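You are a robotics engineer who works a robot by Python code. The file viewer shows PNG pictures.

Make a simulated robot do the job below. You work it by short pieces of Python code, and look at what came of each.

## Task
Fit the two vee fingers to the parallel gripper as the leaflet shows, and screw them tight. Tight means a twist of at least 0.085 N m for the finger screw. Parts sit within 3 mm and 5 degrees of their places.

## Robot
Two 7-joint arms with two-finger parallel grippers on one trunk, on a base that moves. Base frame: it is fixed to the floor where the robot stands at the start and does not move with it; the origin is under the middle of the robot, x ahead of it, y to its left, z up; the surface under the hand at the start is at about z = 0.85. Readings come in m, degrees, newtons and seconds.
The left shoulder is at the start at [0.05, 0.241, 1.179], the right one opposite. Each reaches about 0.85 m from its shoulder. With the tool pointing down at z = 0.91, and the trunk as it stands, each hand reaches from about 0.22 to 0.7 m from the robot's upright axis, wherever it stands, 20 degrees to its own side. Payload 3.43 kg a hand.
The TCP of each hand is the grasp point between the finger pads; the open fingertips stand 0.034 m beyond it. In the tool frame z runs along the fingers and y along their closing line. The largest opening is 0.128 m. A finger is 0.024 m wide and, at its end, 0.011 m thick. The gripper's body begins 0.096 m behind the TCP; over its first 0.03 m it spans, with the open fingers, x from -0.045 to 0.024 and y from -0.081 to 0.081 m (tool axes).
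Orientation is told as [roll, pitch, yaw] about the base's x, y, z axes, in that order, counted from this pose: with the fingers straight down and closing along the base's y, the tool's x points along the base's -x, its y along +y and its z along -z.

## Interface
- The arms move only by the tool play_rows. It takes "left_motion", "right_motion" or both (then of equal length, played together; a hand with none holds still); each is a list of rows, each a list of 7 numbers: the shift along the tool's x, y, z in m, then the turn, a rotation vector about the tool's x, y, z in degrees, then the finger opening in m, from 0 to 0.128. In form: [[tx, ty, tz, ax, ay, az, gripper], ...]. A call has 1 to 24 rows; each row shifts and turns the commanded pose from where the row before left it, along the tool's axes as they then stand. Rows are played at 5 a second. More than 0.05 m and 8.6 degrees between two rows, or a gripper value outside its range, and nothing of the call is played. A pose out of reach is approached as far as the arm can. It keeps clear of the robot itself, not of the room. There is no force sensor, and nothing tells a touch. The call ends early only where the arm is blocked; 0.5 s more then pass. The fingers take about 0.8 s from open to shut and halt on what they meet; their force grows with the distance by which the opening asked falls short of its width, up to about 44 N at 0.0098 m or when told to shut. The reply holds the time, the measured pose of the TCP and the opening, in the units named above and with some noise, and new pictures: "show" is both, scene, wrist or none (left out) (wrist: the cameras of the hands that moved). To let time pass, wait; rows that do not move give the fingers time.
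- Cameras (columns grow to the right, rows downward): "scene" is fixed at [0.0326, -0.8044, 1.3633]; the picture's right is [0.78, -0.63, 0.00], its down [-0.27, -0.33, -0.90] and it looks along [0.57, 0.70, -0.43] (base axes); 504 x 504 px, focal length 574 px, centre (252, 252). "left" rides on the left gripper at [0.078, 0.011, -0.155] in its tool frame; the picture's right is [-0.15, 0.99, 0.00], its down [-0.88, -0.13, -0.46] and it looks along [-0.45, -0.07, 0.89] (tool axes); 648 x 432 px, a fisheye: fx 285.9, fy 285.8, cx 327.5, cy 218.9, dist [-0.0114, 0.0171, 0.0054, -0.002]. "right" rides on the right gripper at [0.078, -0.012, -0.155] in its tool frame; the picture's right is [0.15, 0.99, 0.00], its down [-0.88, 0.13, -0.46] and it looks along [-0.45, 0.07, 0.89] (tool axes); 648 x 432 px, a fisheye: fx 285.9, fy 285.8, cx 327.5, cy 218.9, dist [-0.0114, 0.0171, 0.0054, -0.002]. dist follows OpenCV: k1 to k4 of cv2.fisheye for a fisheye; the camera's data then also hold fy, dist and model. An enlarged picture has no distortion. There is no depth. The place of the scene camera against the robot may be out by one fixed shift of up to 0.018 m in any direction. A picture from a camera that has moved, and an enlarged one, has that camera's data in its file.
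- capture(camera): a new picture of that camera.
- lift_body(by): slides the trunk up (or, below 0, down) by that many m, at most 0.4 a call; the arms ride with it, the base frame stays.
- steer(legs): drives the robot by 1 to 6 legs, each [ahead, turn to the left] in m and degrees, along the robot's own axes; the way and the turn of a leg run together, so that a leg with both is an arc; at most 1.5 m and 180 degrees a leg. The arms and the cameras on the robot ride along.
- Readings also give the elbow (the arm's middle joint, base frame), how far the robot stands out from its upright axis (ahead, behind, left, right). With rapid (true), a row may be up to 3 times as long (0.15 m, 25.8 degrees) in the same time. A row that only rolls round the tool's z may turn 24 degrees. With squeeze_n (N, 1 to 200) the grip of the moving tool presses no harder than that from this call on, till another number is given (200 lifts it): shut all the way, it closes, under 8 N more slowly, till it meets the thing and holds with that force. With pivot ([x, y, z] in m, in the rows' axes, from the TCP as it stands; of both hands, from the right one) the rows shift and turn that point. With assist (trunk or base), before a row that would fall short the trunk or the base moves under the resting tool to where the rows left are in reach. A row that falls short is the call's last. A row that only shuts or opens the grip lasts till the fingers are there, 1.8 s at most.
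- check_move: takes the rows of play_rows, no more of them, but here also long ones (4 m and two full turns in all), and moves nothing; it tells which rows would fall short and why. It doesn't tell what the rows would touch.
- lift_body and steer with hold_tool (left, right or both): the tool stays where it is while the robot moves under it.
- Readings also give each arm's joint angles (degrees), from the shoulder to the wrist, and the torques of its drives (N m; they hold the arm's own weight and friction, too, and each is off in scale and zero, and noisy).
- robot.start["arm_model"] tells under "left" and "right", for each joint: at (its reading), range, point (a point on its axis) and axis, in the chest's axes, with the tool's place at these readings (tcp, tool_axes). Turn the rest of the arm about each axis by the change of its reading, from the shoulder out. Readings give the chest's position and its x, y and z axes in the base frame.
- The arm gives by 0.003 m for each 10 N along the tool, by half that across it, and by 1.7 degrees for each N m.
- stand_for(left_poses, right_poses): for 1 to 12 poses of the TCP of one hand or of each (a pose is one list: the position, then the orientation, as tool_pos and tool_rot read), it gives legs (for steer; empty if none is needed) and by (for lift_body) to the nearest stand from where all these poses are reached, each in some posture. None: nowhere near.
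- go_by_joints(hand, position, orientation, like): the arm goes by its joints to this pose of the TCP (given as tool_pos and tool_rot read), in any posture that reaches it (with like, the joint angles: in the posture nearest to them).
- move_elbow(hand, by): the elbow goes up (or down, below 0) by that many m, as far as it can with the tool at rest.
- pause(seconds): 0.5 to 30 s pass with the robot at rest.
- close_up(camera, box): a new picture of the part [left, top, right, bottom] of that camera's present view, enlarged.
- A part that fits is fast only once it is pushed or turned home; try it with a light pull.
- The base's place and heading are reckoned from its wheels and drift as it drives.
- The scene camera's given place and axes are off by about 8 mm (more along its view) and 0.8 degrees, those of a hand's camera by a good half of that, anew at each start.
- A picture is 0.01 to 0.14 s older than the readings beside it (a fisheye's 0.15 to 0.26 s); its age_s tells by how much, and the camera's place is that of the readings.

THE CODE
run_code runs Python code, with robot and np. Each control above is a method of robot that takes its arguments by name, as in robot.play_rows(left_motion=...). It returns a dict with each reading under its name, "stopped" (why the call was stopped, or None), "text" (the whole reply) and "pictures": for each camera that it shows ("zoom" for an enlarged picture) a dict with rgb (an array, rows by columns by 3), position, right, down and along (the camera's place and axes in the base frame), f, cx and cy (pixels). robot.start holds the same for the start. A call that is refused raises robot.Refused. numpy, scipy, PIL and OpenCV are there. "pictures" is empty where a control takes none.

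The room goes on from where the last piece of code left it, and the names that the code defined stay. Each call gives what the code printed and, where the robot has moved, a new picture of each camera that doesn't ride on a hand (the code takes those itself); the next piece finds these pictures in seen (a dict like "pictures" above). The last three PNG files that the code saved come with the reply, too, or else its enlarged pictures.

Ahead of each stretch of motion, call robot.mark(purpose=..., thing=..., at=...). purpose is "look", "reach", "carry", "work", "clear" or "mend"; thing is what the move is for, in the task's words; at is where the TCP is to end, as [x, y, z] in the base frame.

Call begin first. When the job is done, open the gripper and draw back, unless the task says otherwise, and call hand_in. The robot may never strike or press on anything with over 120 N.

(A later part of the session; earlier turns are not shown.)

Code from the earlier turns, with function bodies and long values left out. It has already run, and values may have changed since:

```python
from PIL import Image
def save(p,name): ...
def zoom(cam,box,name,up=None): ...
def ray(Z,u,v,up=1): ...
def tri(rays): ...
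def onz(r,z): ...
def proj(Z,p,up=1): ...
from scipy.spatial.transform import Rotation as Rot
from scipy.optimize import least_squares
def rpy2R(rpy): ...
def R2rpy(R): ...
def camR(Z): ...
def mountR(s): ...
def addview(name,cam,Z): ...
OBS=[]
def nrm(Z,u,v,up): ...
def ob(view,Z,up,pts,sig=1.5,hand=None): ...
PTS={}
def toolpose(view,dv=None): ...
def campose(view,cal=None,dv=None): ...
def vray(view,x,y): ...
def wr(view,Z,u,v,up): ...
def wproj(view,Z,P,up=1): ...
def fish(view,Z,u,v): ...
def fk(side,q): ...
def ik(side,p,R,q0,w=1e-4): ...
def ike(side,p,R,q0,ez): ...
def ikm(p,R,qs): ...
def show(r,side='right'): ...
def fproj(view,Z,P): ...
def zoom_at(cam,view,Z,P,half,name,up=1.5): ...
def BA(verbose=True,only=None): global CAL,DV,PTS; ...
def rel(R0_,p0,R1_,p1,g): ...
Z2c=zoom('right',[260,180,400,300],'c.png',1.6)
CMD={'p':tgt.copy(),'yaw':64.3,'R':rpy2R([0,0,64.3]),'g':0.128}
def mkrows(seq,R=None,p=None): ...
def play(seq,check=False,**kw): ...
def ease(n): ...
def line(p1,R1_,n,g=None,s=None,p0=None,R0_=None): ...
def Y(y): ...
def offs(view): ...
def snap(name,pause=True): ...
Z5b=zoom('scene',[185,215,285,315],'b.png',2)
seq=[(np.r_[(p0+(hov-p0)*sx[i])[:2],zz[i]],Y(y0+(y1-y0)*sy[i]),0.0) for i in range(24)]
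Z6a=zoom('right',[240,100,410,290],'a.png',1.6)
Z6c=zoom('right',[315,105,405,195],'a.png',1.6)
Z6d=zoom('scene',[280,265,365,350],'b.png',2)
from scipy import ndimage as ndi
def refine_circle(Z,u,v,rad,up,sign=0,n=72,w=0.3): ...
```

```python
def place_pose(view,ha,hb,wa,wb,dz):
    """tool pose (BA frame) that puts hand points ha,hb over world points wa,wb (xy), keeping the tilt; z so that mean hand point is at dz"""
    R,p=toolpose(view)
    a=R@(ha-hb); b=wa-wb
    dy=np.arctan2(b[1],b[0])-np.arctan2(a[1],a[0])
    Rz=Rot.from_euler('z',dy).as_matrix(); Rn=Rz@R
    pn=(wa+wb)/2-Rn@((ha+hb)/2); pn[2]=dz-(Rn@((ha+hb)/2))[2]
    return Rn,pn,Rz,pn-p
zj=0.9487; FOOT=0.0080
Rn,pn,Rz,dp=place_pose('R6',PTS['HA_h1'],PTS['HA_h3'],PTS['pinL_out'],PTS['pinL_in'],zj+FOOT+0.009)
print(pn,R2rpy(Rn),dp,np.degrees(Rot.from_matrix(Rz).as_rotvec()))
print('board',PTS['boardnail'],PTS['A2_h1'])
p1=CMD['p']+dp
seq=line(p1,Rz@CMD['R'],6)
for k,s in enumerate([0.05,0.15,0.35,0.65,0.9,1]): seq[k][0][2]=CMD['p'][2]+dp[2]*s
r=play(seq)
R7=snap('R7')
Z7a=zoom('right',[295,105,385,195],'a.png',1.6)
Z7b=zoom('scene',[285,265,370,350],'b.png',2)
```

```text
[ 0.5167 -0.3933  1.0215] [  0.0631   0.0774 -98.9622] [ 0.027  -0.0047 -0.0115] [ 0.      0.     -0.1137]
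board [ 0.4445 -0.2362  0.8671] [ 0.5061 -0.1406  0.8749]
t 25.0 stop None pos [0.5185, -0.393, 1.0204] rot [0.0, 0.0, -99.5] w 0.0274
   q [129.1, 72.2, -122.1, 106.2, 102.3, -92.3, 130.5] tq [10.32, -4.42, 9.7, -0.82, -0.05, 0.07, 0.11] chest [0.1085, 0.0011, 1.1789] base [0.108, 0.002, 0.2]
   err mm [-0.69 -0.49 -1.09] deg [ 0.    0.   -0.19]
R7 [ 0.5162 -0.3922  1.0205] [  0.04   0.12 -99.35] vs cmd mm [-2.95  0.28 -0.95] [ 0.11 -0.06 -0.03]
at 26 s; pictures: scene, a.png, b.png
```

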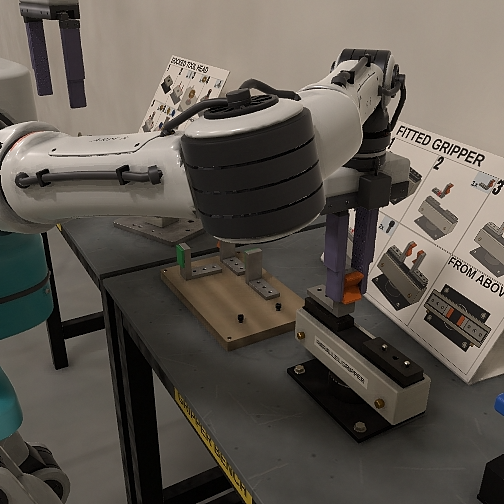

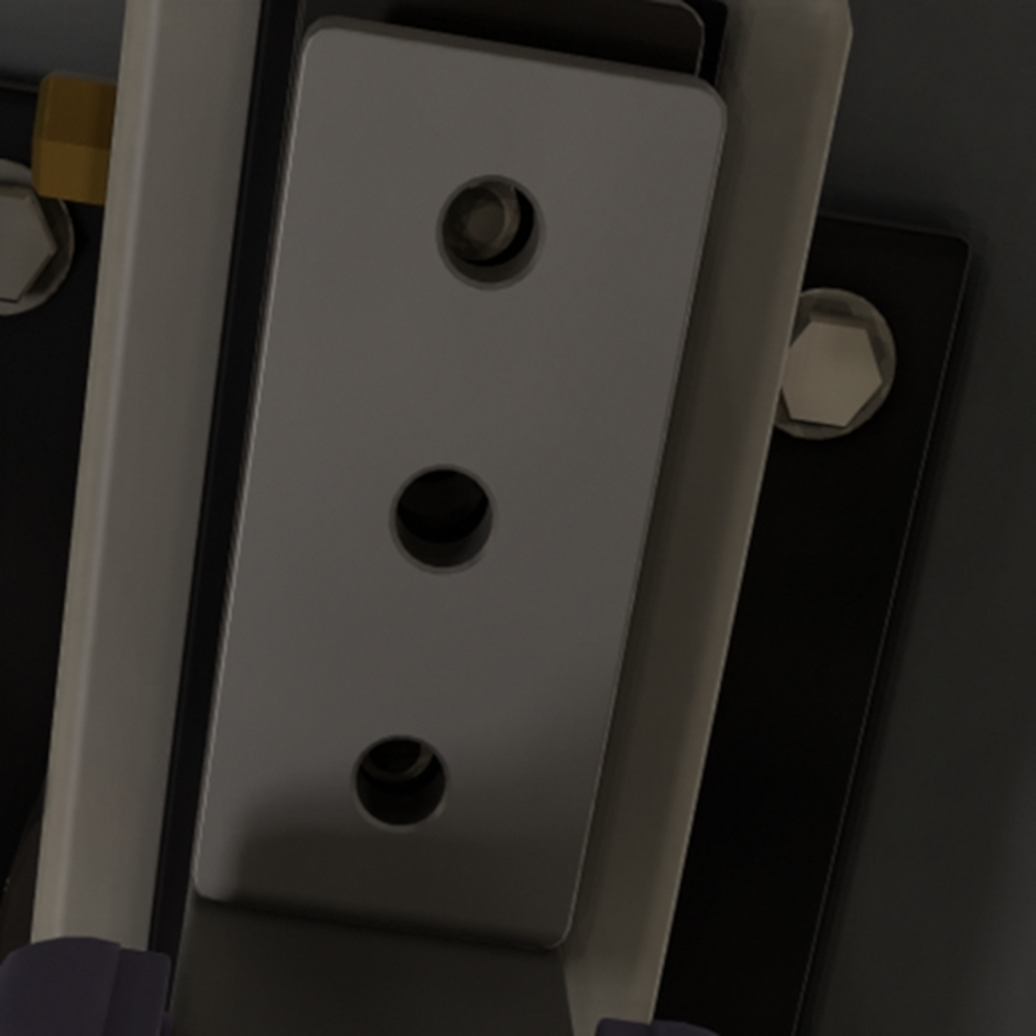

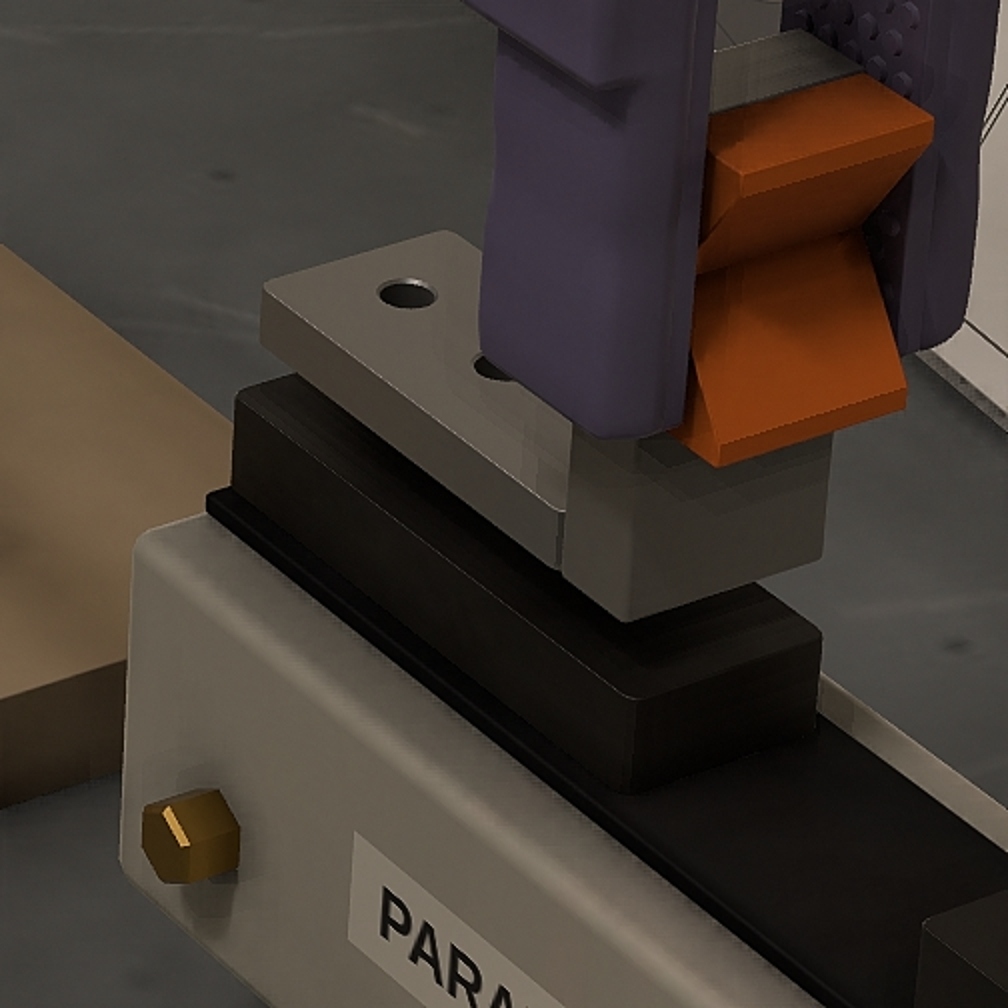

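```python
print(refine_circle(Z7a,481,216,40,1.6,w=0.15,sign=-1),refine_circle(Z7a,481,216,27,1.6,w=0.2))
R,p=toolpose('R7')
for h,w in(('HA_h1','pinL_out'),('HA_h3','pinL_in')):
    W=p+R@PTS[h]; print(h,(W-PTS[w])*1000,'pin pred',wproj('R7',Z7a,PTS[w],1.6),'hole at pin depth',wproj('R7',Z7a,[W[0],W[1],PTS[w][2]],1.6),'hole',wproj('R7',Z7a,W,1.6),'scene',wproj('S',Z7b,W,2))
im=Z7a['rgb'].astype(float); im=np.clip((im/110)**0.6*255,0,255).astype(np.uint8)
Image.fromarray(np.hstack([im[90:200,250:360],im[435:545,195:305]])).resize((1100,550),Image.BICUBIC).save('a.png')
```

```text
(array([477.2798, 213.0882]), np.float64(44.88211847071057), np.float64(1.1196572974441608)) (array([478.2244, 214.06  ]), np.float64(27.229976019342367), np.float64(0.5344714763860993))
HA_h1 [-0.1301  1.0232 11.0113] pin pred [487.2117 226.3536] hole at pin depth [485.3488 210.8156] hole [491.1741 233.0024] scene [397.9884 293.8578]
HA_h3 [-0.3597  1.1921 10.7655] pin pred [404.4758 753.2356] hole at pin depth [399.4831 737.7912] hole [400.9008 781.2472] scene [593.5619 439.8987]
at 26 s; pictures: a.png
```

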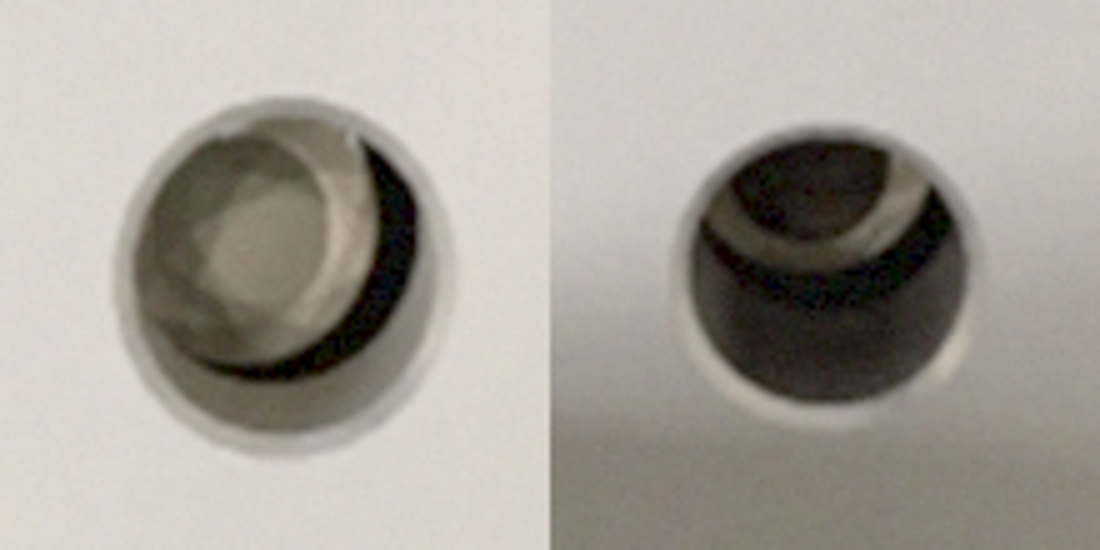

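```python
SIGV=(0.0007,np.radians(0.1))
ob('R7',Z7a,1.6,{'pinL_out':(477.5,212.7),'pinL_in':(396,744)},sig=2)
ob('R7',Z7a,1.6,{'HA_h1':(491,233),'HA_h2':(443,519),'HA_h3':(401,783)},sig=2,hand='R7')
ob('S',Z7b,2,{'HA_h1':(408,294),'HA_ol':(933,116),'HA_or':(743,174)},sig=2,hand='R7')
BA(only=['HA','pin','hole'])
R,p=toolpose('R7')
for h,w in(('HA_h1','pinL_out'),('HA_h3','pinL_in')): print((p+R@PTS[h]-PTS[w])*1000)
Rn,pn,Rz,dp=place_pose('R7',PTS['HA_h1'],PTS['HA_h3'],PTS['pinL_out'],PTS['pinL_in'],PTS['holeL'][2]+FOOT)
print(dp*1000,np.degrees(Rot.from_matrix(Rz).as_rotvec()))
```

```text
cost 42.5 279
scene [-18.65 -11.3   -7.02] [-0.28   0.164 -0.144] sd [2.08 1.76 1.49] [0.09 0.13 0.11]
right [ 5.56 -0.28  3.04] [ 0.137  0.138 -0.12 ] sd [0.47 0.43 0.63] [0.09 0.1  0.13]
R2 [-0.24 -0.23 -0.24] [ 0.002  0.056 -0.036]
R3 [ 0.25 -0.43  0.88] [-0.006  0.011 -0.016]
R4 [-0.93 -1.04  0.11] [-0.002  0.002 -0.092]
R5 [ 0.18  0.41 -0.01] [0.02  0.01  0.027]
R6 [-0.16  0.8   0.2 ] [-0.006  0.     0.037]
R7 [ 0.49 -0.2   0.23] [-0.019  0.006 -0.008]
pinR_out [ 497.9  -507.47  953.5 ] [0.7 0.7 0.7]
pinR_in [ 503.96 -470.22  953.6 ] [0.6 0.6 0.7]
holeR [ 500.96 -488.87  948.55] [0.6 0.7 0.7]
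pinL_in [ 519.63 -373.97  953.65] [0.5 0.4 0.7]
pinL_out [ 525.72 -336.42  953.6 ] [0.4 0.4 0.7]
holeL [ 522.85 -355.1   948.25] [0.5 0.4 0.8]
HA_h1 [56.89  0.24 56.09] [0.3 0.3 0.6]
HA_h2 [37.99  0.06 55.94] [0.3 0.3 0.8]
HA_h3 [19.02  0.05 56.23] [0.4 0.3 0.8]
HA_ol [-15.93  12.49   2.02] [0.4 0.4 0.6]
HA_or [-15.97 -13.07   2.25] [0.4 0.4 0.6]
  big S B_nl [2.8 0.1]
[ 0.5434  0.1755 11.1864]
[ 0.2888  0.3829 10.938 ]
[-0.1341 -0.3259 -8.4384] [0.     0.     0.4305]
at 26 s; pictures: none, as the robot has not moved
```

```python
p0=CMD['p'].copy(); Rn_=Rz@CMD['R']
seq=[(p0+np.r_[dp[:2],z],Rn_,0.0) for z in (-0.0005,-0.002,-0.004,-0.006,-0.008,-0.0091)]
r=play(seq)
R8=snap('R8')
Z8a=zoom('right',[295,105,385,195],'a.png',1.6)
Z8b=zoom('scene',[285,265,370,350],'b.png',2)
```

```text
t 26.9 stop None pos [0.5179, -0.3926, 1.0132] rot [0.0, 0.0, -99.0] w 0.0274
   q [128.2, 72.5, -122.3, 106.6, 101.6, -91.2, 130.0] tq [8.99, -4.96, 9.43, -1.16, 0.07, 0.07, -0.01] chest [0.1082, 0.0012, 1.1789] base [0.108, 0.002, 0.2]
   err mm [-1.15  0.24  0.81] deg [ 0.    0.   -0.12]
R8 [ 0.5178 -0.3928  1.0124] [  0.02   0.1  -98.93] vs cmd mm [-1.3   0.06 -0.03] [ 0.1  -0.04 -0.05]
at 27 s; pictures: scene, a.png, b.png
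```

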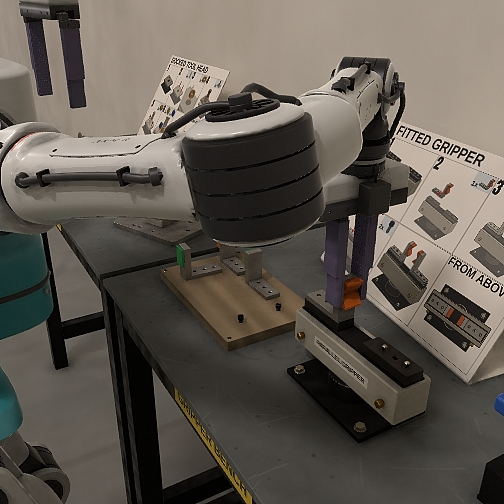

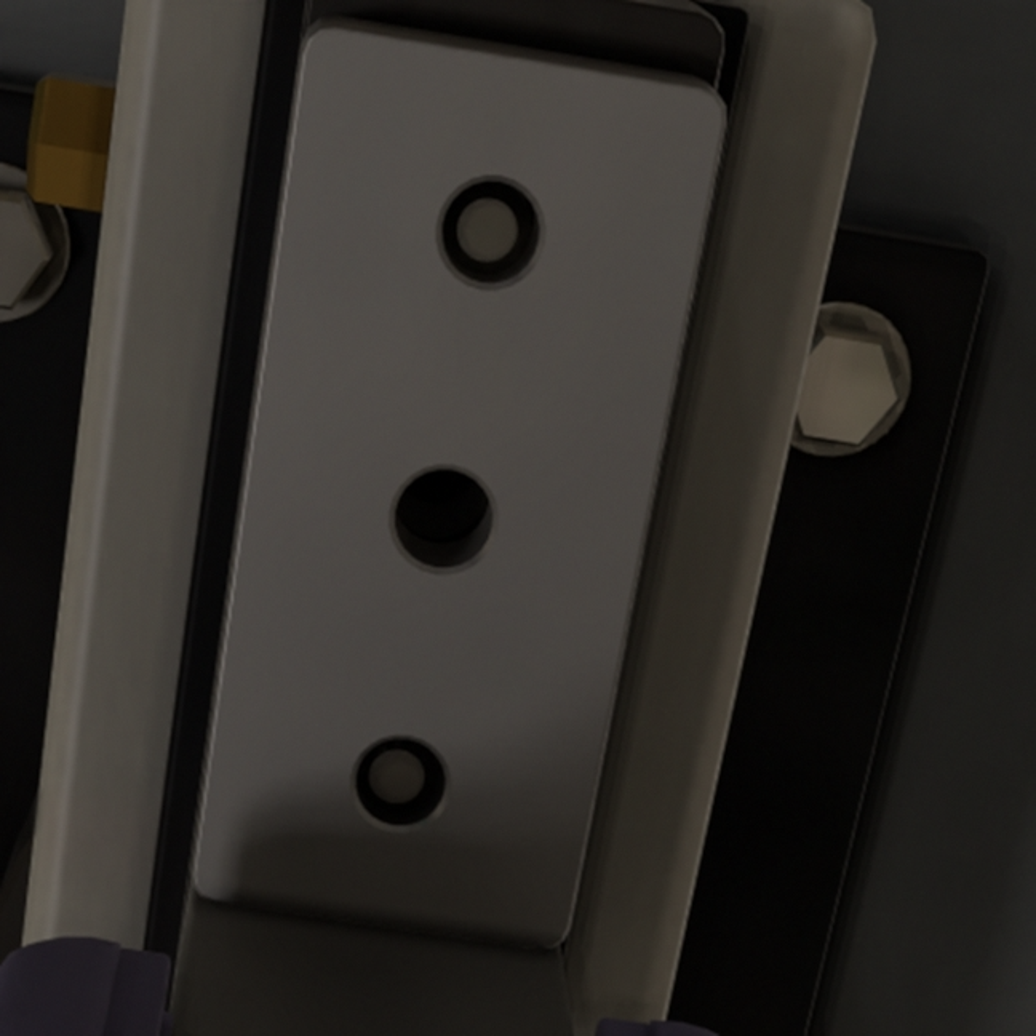

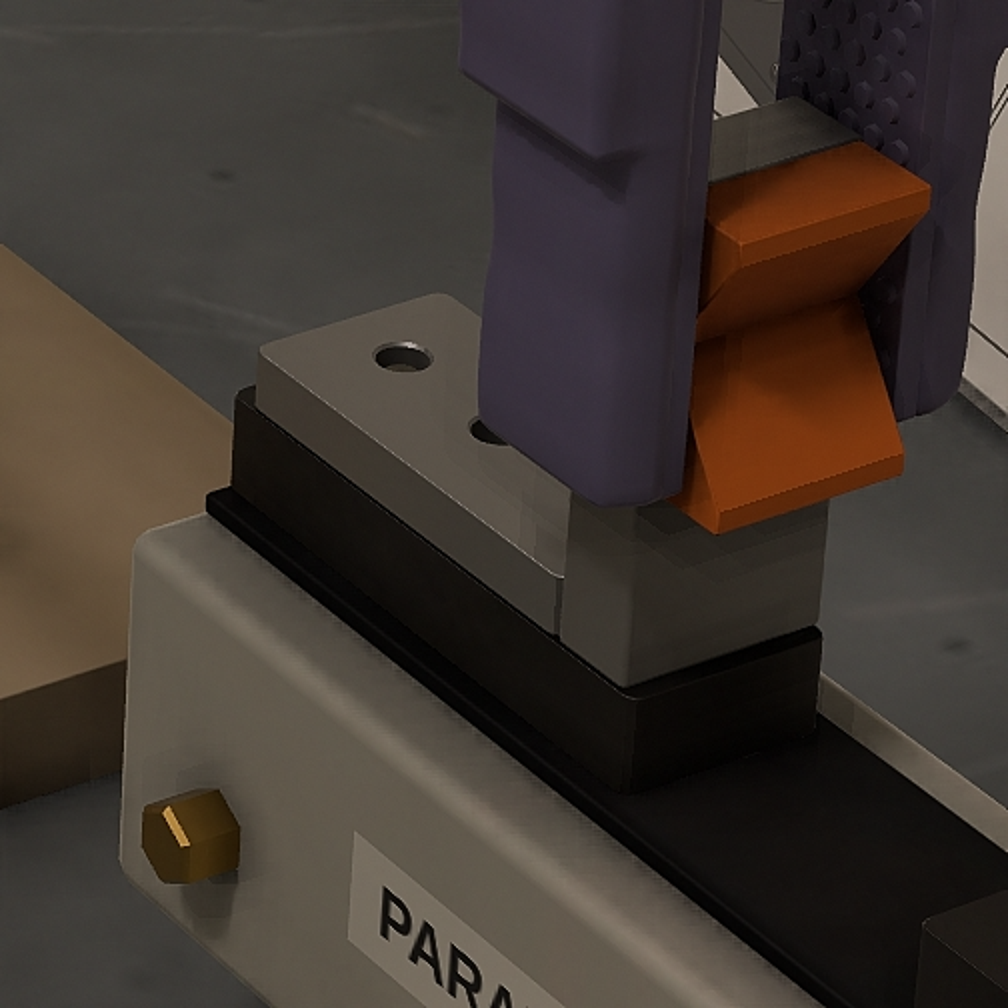

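```python
ob('R8',Z8a,1.6,{'HA_h1':(491,233),'HA_h2':(443,519),'HA_h3':(401,783)},sig=2,hand='R8')
ob('R8',Z8a,1.6,{'pinL_out':(487.5,229),'pinL_in':(397,773)},sig=3)
ob('S',Z8b,2,{'HA_h1':(403,357),'HA_ol':(930,185),'HA_or':(742,243)},sig=2,hand='R8')
p0=CMD['p'].copy(); R0_=CMD['R']; y0=R2rpy(R0_)[2]; print(p0,y0)
robot.mark(purpose='clear',thing='first vee finger',at=[float(p0[0]),float(p0[1]),1.06])
r=play([(p0,R0_,0.046)])
dB=PTS['B_h3']-PTS['B_h1']; dB[2]=0; dB/=np.linalg.norm(dB); yB=np.degrees(np.arctan2(dB[1],dB[0]))
pB=PTS['B_h2']+0.0372*dB; print(pB,yB)
hov=np.r_[pB[:2],1.0]
N=30
rate=np.array([0,0,0,0,2,5]+[8.3]*19+[7,5,3,1.5,0.5]); rate=rate/rate.sum()*(yB-y0); print(rate.max()); sy=np.cumsum(rate)
zz=np.interp(np.arange(1,N+1),[0,1,2,3,4,5,7,12,20,27,30],[p0[2],p0[2]+0.005,1.03,1.045,1.057,1.065,1.07,1.068,1.045,1.007,1.0])
sx=np.clip((np.arange(1,N+1)-4)/(N-5),0,1); sx=sx*sx*(3-2*sx)
seq=[(np.r_[(p0+(hov-p0)*sx[i])[:2],zz[i]],Y(y0+sy[i]),0.046) for i in range(N)]
print(robot.check_move(right_motion=mkrows(seq[:6]+seq[7::2]))['text'])
```

```text
[ 0.5191 -0.3928  1.0124] -98.88233021844387
t 28.1 stop None pos [0.5185, -0.3922, 1.0126] rot [0.0, 0.0, -99.0] w 0.0462
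   q [128.1, 72.5, -122.4, 106.6, 101.5, -91.1, 130.0] tq [9.2, -4.16, 9.53, -0.57, -0.03, 0.05, 0.06] chest [0.1084, 0.0011, 1.1788] base [0.108, 0.002, 0.2]
   err mm [-0.55  0.64  0.21] deg [ 0.    0.   -0.12]
[ 0.5991 -0.0245  0.8744] 80.6500375381611
8.200983227186688
every row is in reach
at 28 s; pictures: scene
```

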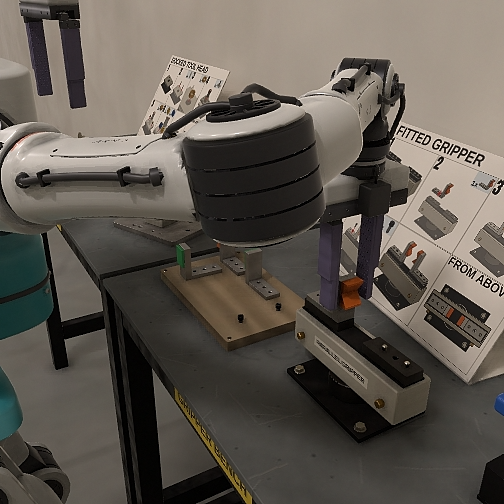

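```python
r=play(line(np.r_[p0[:2],1.056],R0_,4,g=0.046,s=[0.2,0.55,0.85,1]))
p0=CMD['p'].copy()
rate=np.array([3,6]+[8.4]*19+[6.5,3.5,1]); rate=rate/rate.sum()*(yB-y0); sy=np.cumsum(rate)
zz=np.interp(np.arange(1,25),[0,2,7,12,21,24],[1.056,1.064,1.066,1.055,1.006,1.0])
sx=ease(24)
seq=[(np.r_[(p0+(hov-p0)*sx[i])[:2],zz[i]],Y(y0+sy[i]),0.046) for i in range(24)]
robot.mark(purpose='reach',thing='second vee finger',at=[float(pB[0]),float(pB[1]),0.931])
r=play(seq,check=True)
R9=snap('R9')
Z9a=zoom('right',[240,70,410,260],'a.png',1.6)
Z9b=zoom('scene',[180,195,290,305],'b.png',2)
Z9c=zoom('scene',[285,265,370,350],'c.png',2)
```

```text
t 29.3 stop None pos [0.5169, -0.3921, 1.0568] rot [0.0, 0.0, -99.0] w 0.0462
   q [131.3, 71.5, -118.6, 104.5, 104.6, -97.5, 129.8] tq [9.5, -4.43, 9.52, -1.55, 0.05, -0.02, -0.01] chest [0.1083, 0.0011, 1.1789] base [0.108, 0.002, 0.2]
   err mm [-2.15  0.74  0.8 ] deg [ 0.    0.   -0.12]
t 34.3 stop None pos [0.597, -0.0247, 1.0003] rot [0.1, 0.0, 80.6] w 0.0462
   q [105.0, 12.8, -100.7, 80.1, 105.9, -85.6, -15.2] tq [15.64, 0.41, 9.44, -1.14, -0.08, 0.03, 0.11] chest [0.1081, 0.001, 1.1786] base [0.108, 0.002, 0.2]
   err mm [-2.14 -0.23  0.3 ] deg [ 0.02  0.1  -0.05]
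R9 [ 0.5974 -0.0241  1.0003] [ 0.17 -0.01 80.57] vs cmd mm [-1.77  0.39  0.34] [ 0.03  0.17 -0.08]
at 35 s; pictures: scene, a.png, b.png, c.png
```

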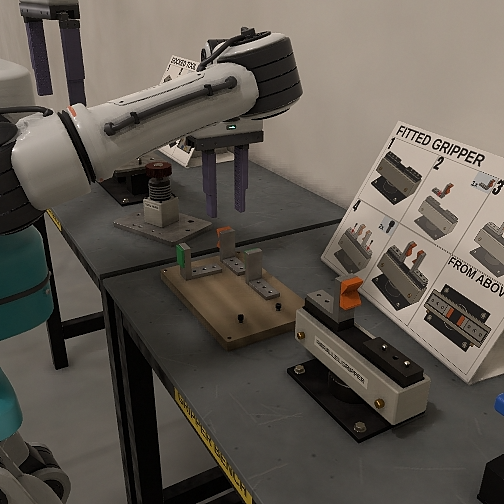

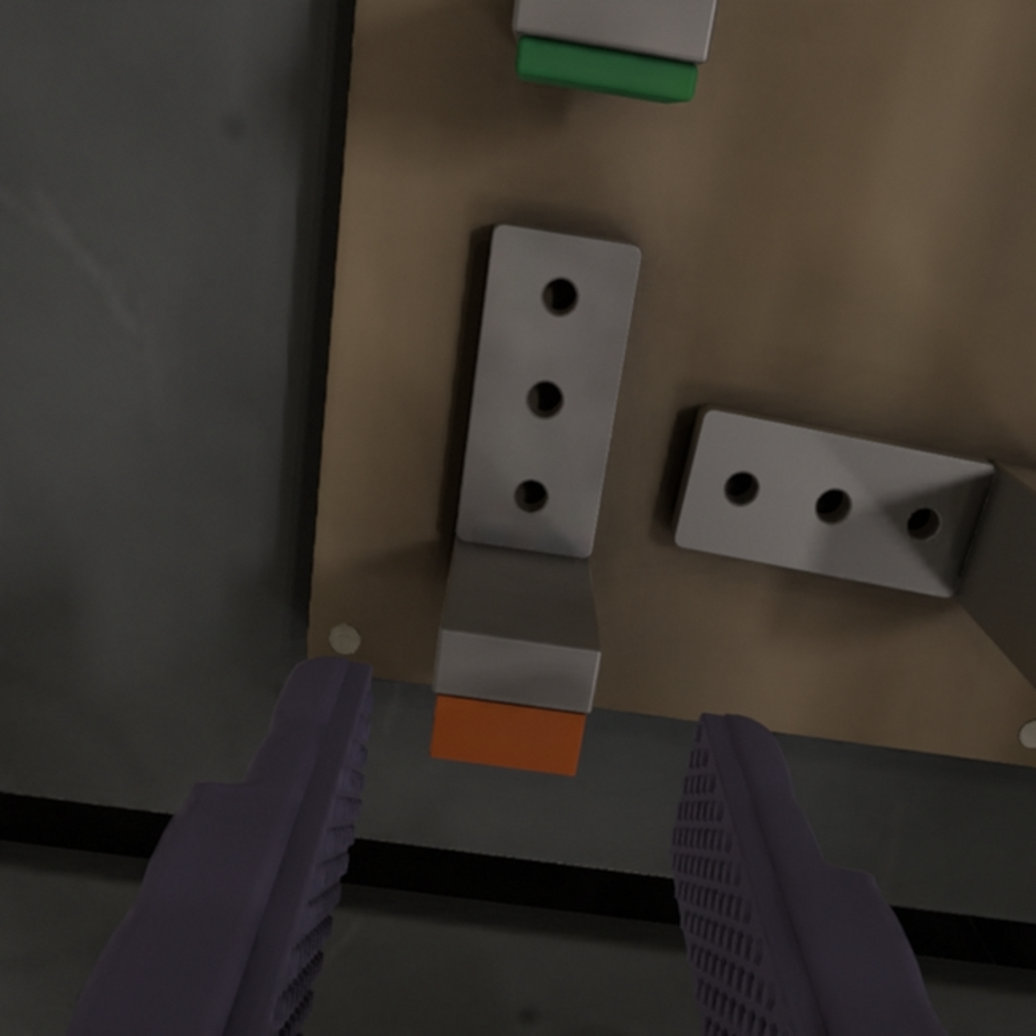

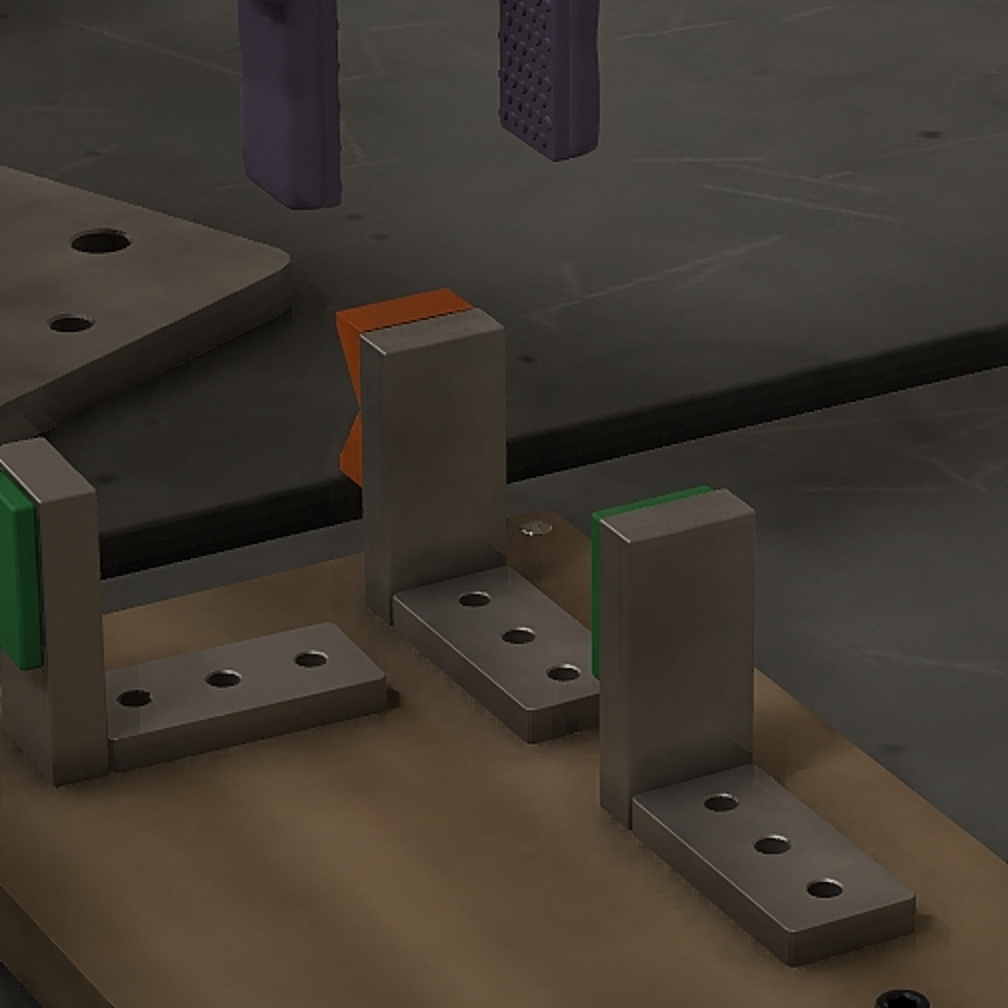

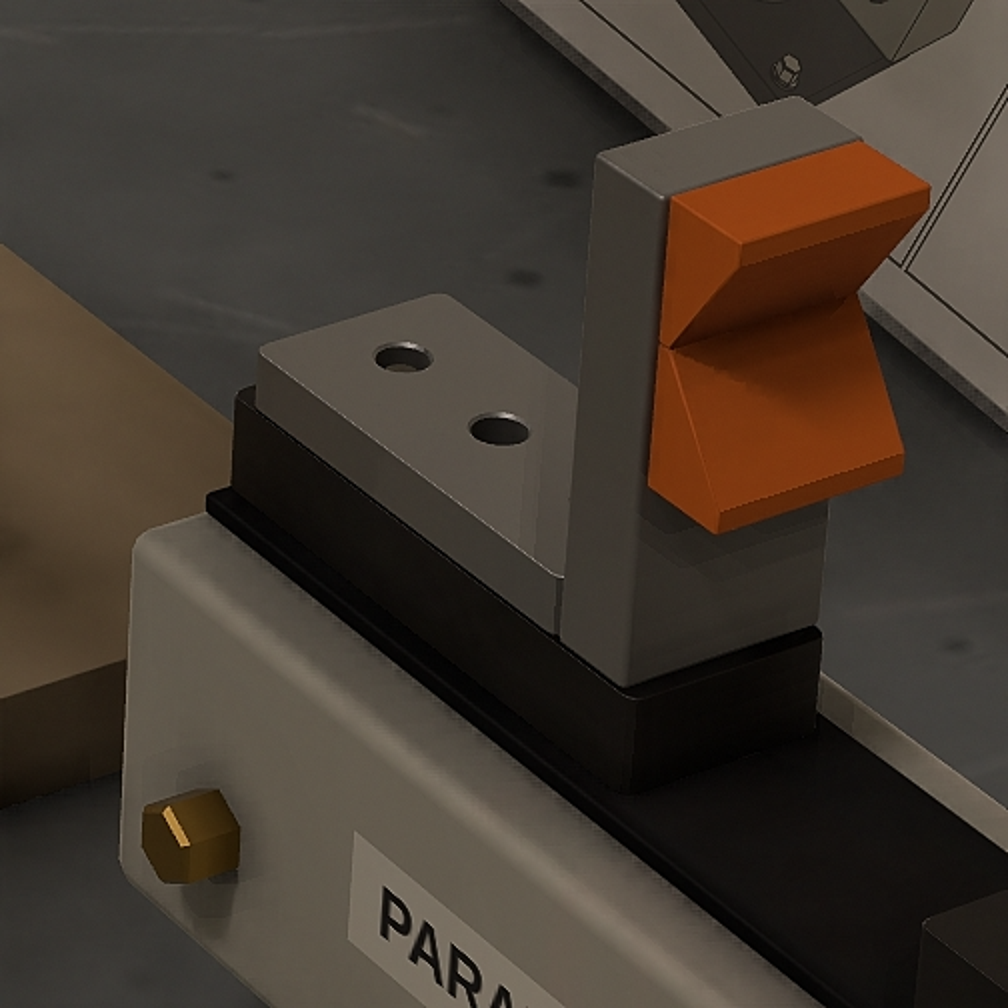

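```python
ob('R9',Z9a,1.6,{'B_h1':(560,297),'B_h2':(545,399),'B_h3':(531,495),'C_h1':(742,488),'C_h2':(833,506),'C_h3':(923,524),'B_nl':(601,652),'B_nr':(440,630),'B_ol':(576,776),'B_or':(431,757),'boardnail4':(344,639)},sig=1.5)
ob('S',Z9b,2,{'B_h2':(518,635),'B_h3':(474,598),'boardnail4':(536,528)},sig=1.5)
ob('R2',Z2c,1.6,{'boardnail4':(114,675)})
OBS[:]=[o for o in OBS if not(o[0]=='S' and o[1]=='B_nl')]
ob('S',Z9b,2,{'B_nl':(385,352)},sig=2)
BA(only=['B_'])
dB=PTS['B_h3']-PTS['B_h1']; dB[2]=0; dB/=np.linalg.norm(dB); yB=np.degrees(np.arctan2(dB[1],dB[0]))
pB=(PTS['B_h1']+PTS['B_h2']+PTS['B_h3'])/3+0.0378*dB; pB[2]=0.9307
op,oR=offs('R9'); print(pB,yB,op,np.degrees(Rot.from_matrix(oR).as_rotvec()))
tg=pB-op; Rg=Y(yB-np.degrees(Rot.from_matrix(oR).as_rotvec())[2])
seq=line(tg,Rg,8,g=0.046)
for k in range(8): seq[k][0][:2]=CMD['p'][:2]+(tg-CMD['p'])[:2]*min(1,(k+1)/3)
r=play(seq,check=True)
R10=snap('R10')
Z10a=zoom('right',[240,100,410,290],'a.png',1.6)
Z10b=zoom('scene',[180,195,290,305],'b.png',2)
```

```text
cost 44.3 322
scene [-18.47 -12.64  -7.3 ] [-0.229  0.091 -0.204] sd [1.89 1.63 1.4 ] [0.08 0.11 0.1 ]
right [ 5.78 -0.46  2.83] [ 0.102  0.179 -0.17 ] sd [0.43 0.41 0.6 ] [0.09 0.09 0.12]
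R4 [-1.01 -0.68  0.16] [-0.003  0.001 -0.084]
R5 [0.11 0.77 0.03] [0.023 0.01  0.031]
R6 [0.07 0.75 0.17] [ 0.001 -0.014  0.028]
R7 [ 0.75 -0.22  0.22] [-0.017 -0.01  -0.018]
R8 [-0.54  0.09  0.13] [-0.003  0.032  0.024]
R9 [ 0.17 -0.62 -0.37] [ 0.011  0.017 -0.028]
B_h1 [590.11 -79.36 874.56] [0.5 0.6 0.8]
B_h2 [593.06 -60.74 874.56] [0.6 0.6 0.8]
B_h3 [596.11 -42.14 874.79] [0.6 0.6 0.8]
B_nl [584.65 -28.31 928.34] [0.6 0.7 0.8]
B_nr [611.86 -32.52 927.59] [0.6 0.7 0.9]
B_ol [589.13  -5.23 928.47] [0.6 0.8 0.9]
B_or [614.78  -9.28 928.26] [0.7 0.8 0.9]
[ 0.5991 -0.0234  0.9307] 80.83997331718608 [-0.0016 -0.0002 -0.    ] [ 0.0454  0.1866 -0.1049]
t 36.9 stop None pos [0.6009, -0.0224, 0.9317] rot [0.1, -0.1, 80.8] w 0.0462
   q [98.2, 11.9, -104.3, 79.8, 100.5, -79.2, -14.9] tq [16.34, 0.26, 9.31, -0.64, -0.08, 0.08, 0.1] chest [0.1077, -0.0002, 1.181] base [0.108, 0.002, 0.2]
   err mm [0.19 0.79 0.97] deg [ 0.11  0.08 -0.14]
R10 [ 0.6    -0.0224  0.9307] [ 0.17 -0.01 81.08] vs cmd mm [-0.73  0.84 -0.08] [0.04 0.17 0.13]
at 37 s; pictures: scene, a.png, b.png
```

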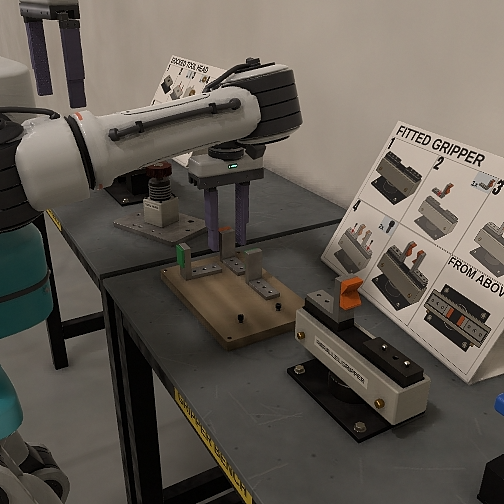

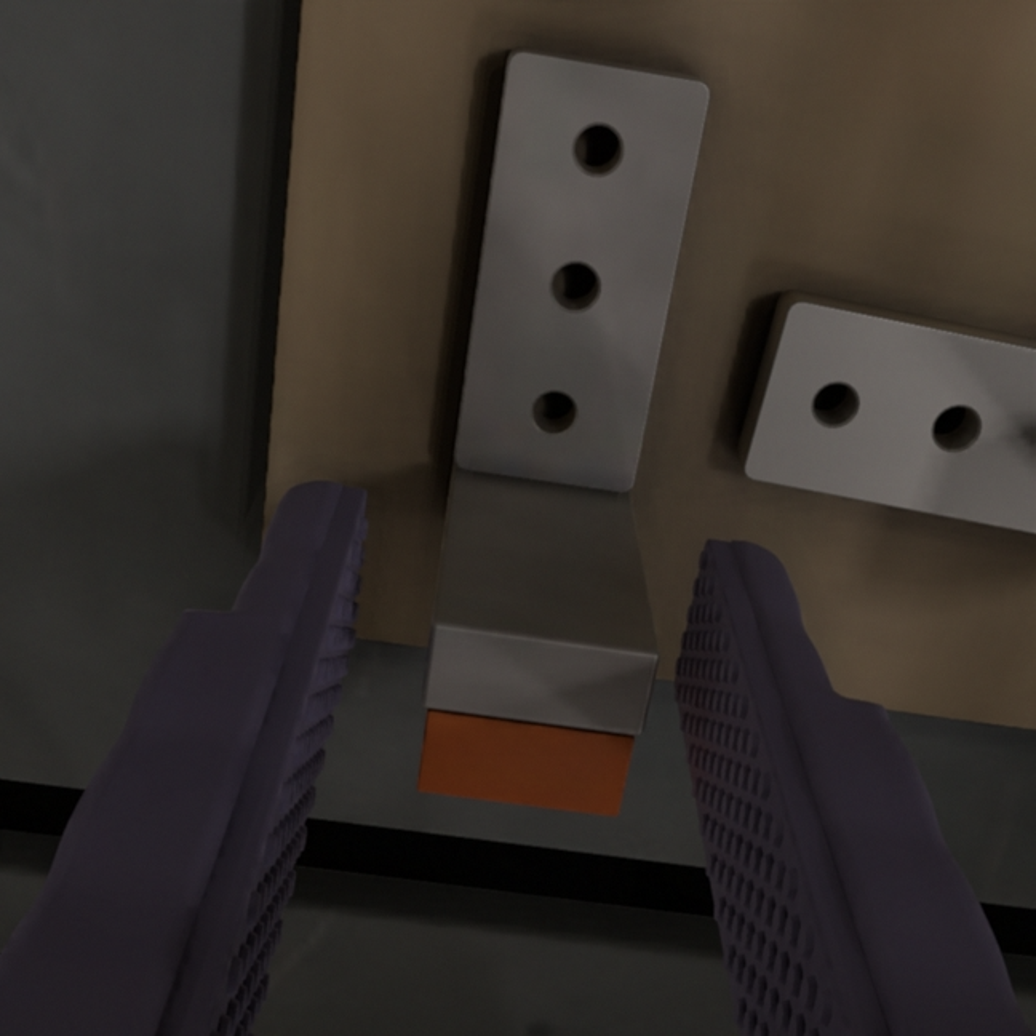

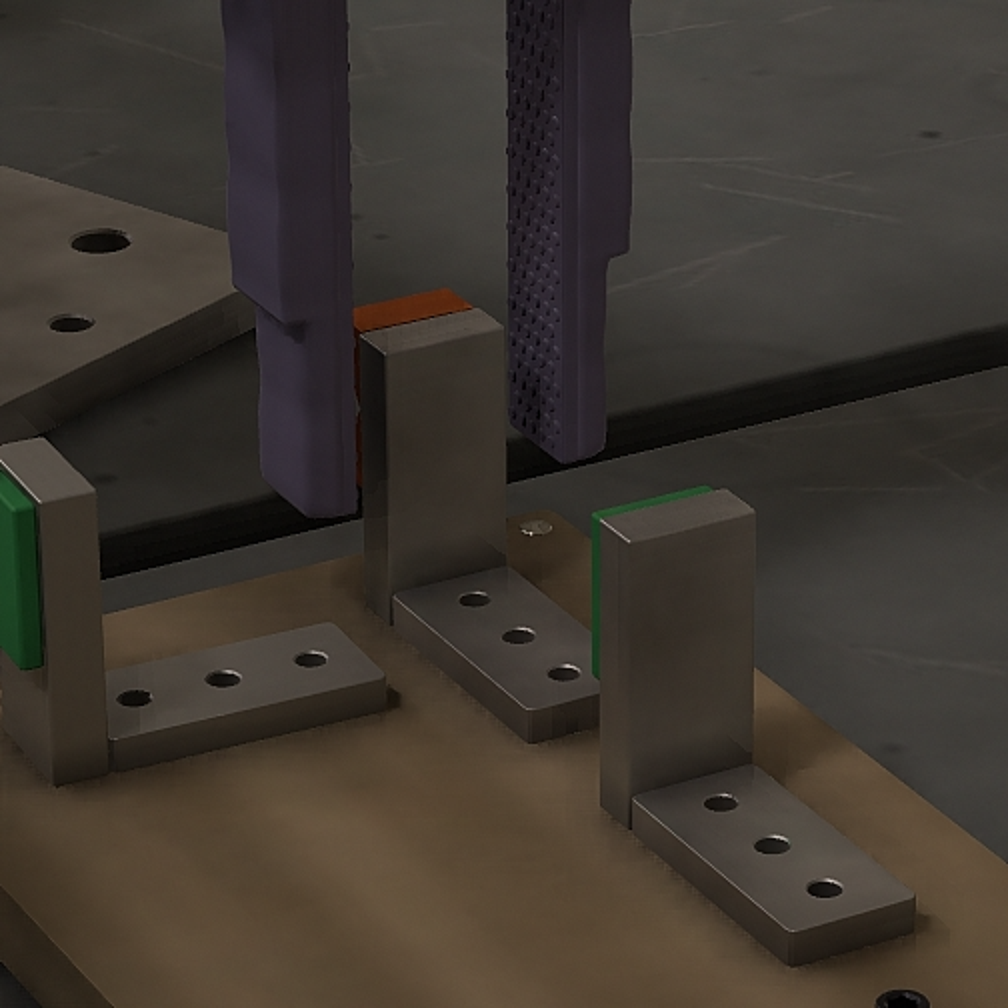

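```python
ob('R10',Z10a,1.6,{'B_h1':(598,149),'B_h2':(576,286),'B_h3':(555,412),'C_h1':(835,404),'C_h2':(957,428),'B_nl':(657,655),'B_nr':(435,624),'B_ol':(619,816),'B_or':(419,791)},sig=1.5)
BA(verbose=False)
R,p=toolpose('R10'); print([R.T@(PTS['B_h%d'%i]-p) for i in(1,2,3)])
c=(R.T@(PTS['B_h3']-p))[1]
r=play([(CMD['p']+CMD['R']@[0,c,0],CMD['R'],0.0),(CMD['p']+CMD['R']@[0,c,0],CMD['R'],0.0)],squeeze_n=35)
R11=snap('R11',pause=False)
Z11a=zoom('right',[240,100,410,290],'a.png',1.6)
Z11b=zoom('scene',[180,195,290,305],'b.png',2)
```

```text
[array([0.0579, 0.0014, 0.0562]), array([0.039 , 0.0014, 0.0562]), array([0.0201, 0.0013, 0.0559])]
t 38.3 stop None pos [0.6002, -0.024, 0.9311] rot [0.1, -0.2, 80.8] w 0.0275
   q [98.2, 12.1, -104.3, 80.2, 100.4, -79.1, -14.8] tq [15.66, 0.1, 9.22, -0.61, 0.01, 0.0, 0.05] chest [0.1077, -0.0003, 1.181] base [0.108, 0.002, 0.2]
   err mm [ 0.79 -1.01  0.37] deg [ 0.21  0.07 -0.14]
R11 [ 0.5992 -0.0228  0.931 ] [ 0.25 -0.06 80.98] vs cmd mm [-0.16  0.19  0.3 ] [0.1  0.23 0.03]
at 38 s; pictures: scene, a.png, b.png
```

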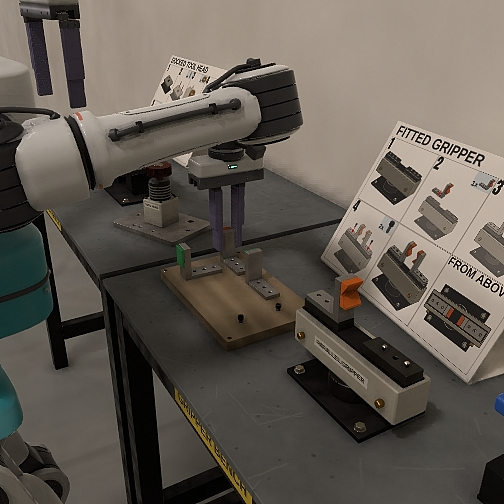

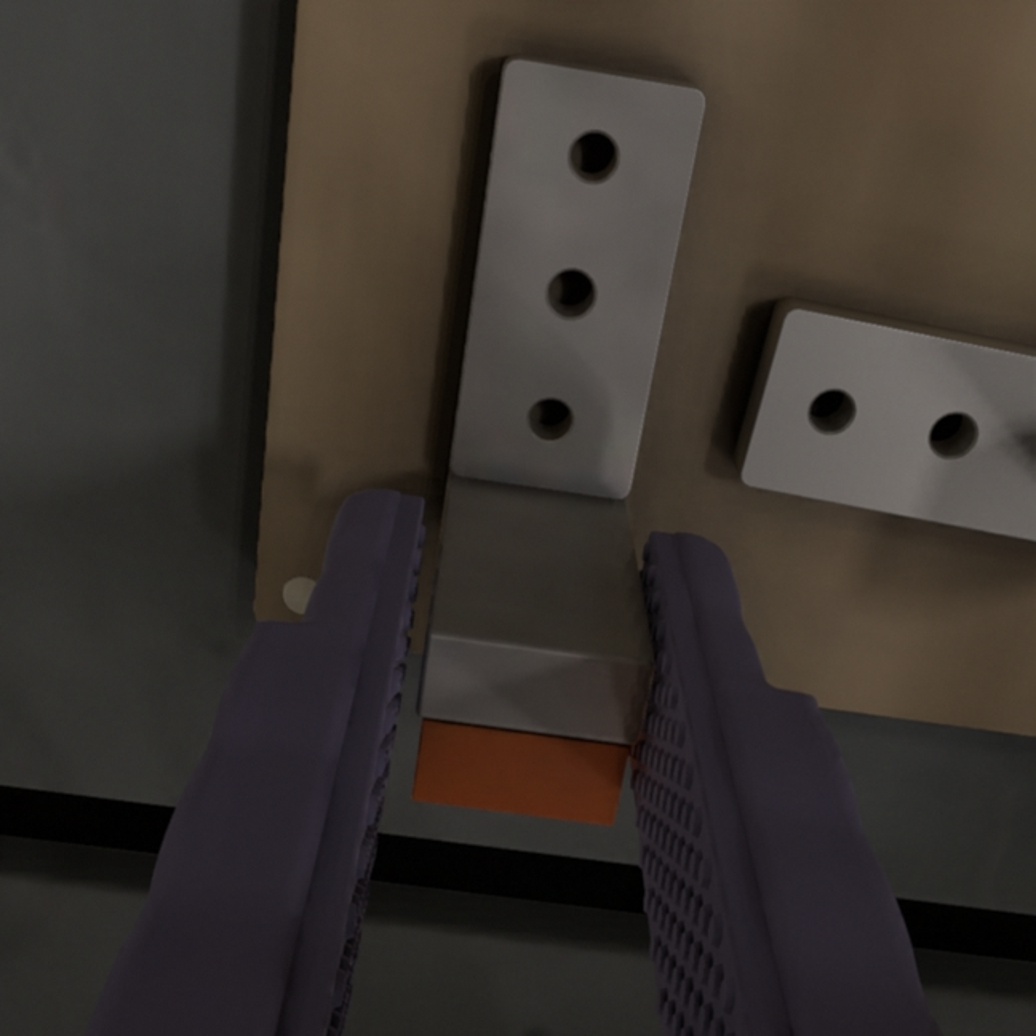

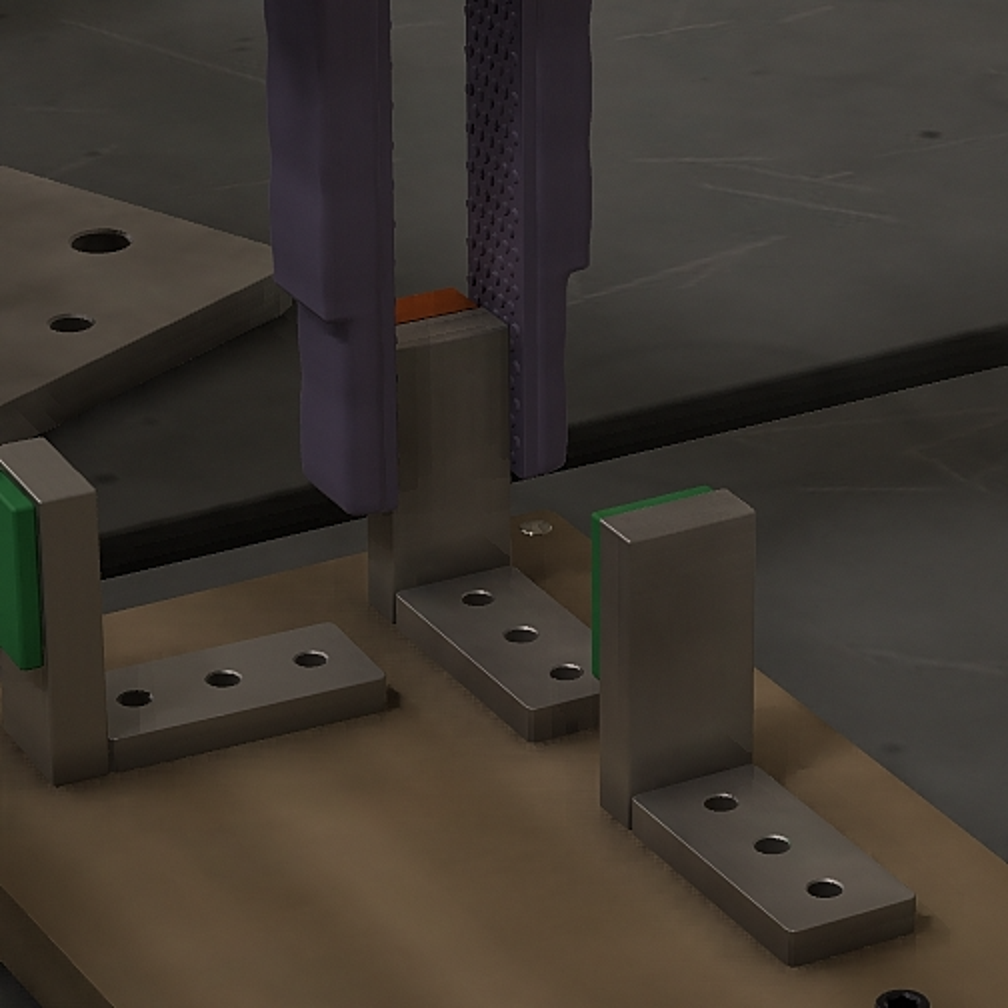

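```python
from scipy.interpolate import PchipInterpolator
def path(wps,n,yaws=None,g=None,vprof=None):
    """smooth path through waypoints (first is the present command), n rows, eased"""
    P=np.array([CMD['p']]+[np.array(w,float) for w in wps]); L=np.r_[0,np.cumsum(np.linalg.norm(np.diff(P,axis=0),axis=1))]
    f=PchipInterpolator(L,P)
    t=np.arange(1,n+1)/n
    if vprof is None:
        v=np.minimum(1,np.minimum((np.arange(n)+0.5)/3.5,(n-np.arange(n)-0.5)/5.0)); s=np.cumsum(v)/v.sum()
    else: s=np.cumsum(vprof)/np.sum(vprof)
    y0=R2rpy(CMD['R'])[2]; g=CMD['g'] if g is None else g
    return [(f(si*L[-1]),CMD['R'] if yaws is None else Y(yaws[i]),g) for i,si in enumerate(s)]
cR=(PTS['pinR_out']+PTS['pinR_in'])/2
dj=PTS['pinL_out']-PTS['pinR_out']; dj[2]=0; dj/=np.linalg.norm(dj); yawJ=np.degrees(np.arctan2(dj[1],dj[0])); nj=np.array([dj[1],-dj[0],0]); print(yawJ)
tg=cR+0.038*dj+[0.0018,0,0]; tg[2]=1.0235
p0=CMD['p']
wps=[[p0[0],p0[1],0.995],[0.592,-0.06,1.045],[0.565,-0.18,1.085],[0.535,-0.32,1.096],[0.514,-0.425,1.094],[tg[0],tg[1],1.068],tg]
y0=R2rpy(CMD['R'])[2]
seq=path(wps,24,yaws=np.linspace(y0,yawJ,24))
for s in seq: print(np.round(s[0],3),end=' ')
robot.mark(purpose='carry',thing='second vee finger',at=[float(tg[0]),float(tg[1]),1.012])
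r=play(seq,check=True)
R12=snap('R12')
Z12a=zoom('right',[295,105,385,195],'a.png',1.6)
Z12b=zoom('scene',[345,295,440,390],'b.png',2)
```

```text
80.84173615536936
[ 0.599 -0.023  0.935] [ 0.599 -0.023  0.949] [ 0.599 -0.023  0.971] [ 0.599 -0.023  0.998] [ 0.597 -0.038  1.025] [ 0.592 -0.06   1.045] [ 0.587 -0.084  1.058] [ 0.581 -0.112  1.069] [ 0.574 -0.141  1.078] [ 0.567 -0.171  1.084] [ 0.561 -0.199  1.087] [ 0.555 -0.228  1.091] [ 0.548 -0.257  1.093] [ 0.542 -0.286  1.095] [ 0.536 -0.316  1.096] [ 0.53  -0.346  1.096] [ 0.523 -0.376  1.096] [ 0.518 -0.406  1.095] [ 0.513 -0.432  1.092] [ 0.509 -0.451  1.071] [ 0.509 -0.451  1.052] [ 0.509 -0.451  1.037] [ 0.509 -0.451  1.027] [ 0.509 -0.451  1.024] t 43.6 stop None pos [0.5095, -0.4513, 1.0225] rot [0.1, -0.2, 80.8] w 0.027
   q [111.6, 79.8, -99.9, 101.1, 96.1, -100.6, -59.3] tq [9.26, -3.03, 10.3, -0.08, -0.11, -0.02, 0.13] chest [0.1073, 0.0003, 1.1778] base [0.108, 0.002, 0.2]
   err mm [ 0.3   0.15 -1.  ] deg [ 0.21  0.07 -0.04]
R12 [ 0.5088 -0.4517  1.0234] [ 0.19 -0.09 80.98] vs cmd mm [-0.41 -0.3  -0.14] [0.12 0.18 0.14]
at 44 s; pictures: scene, a.png, b.png
```

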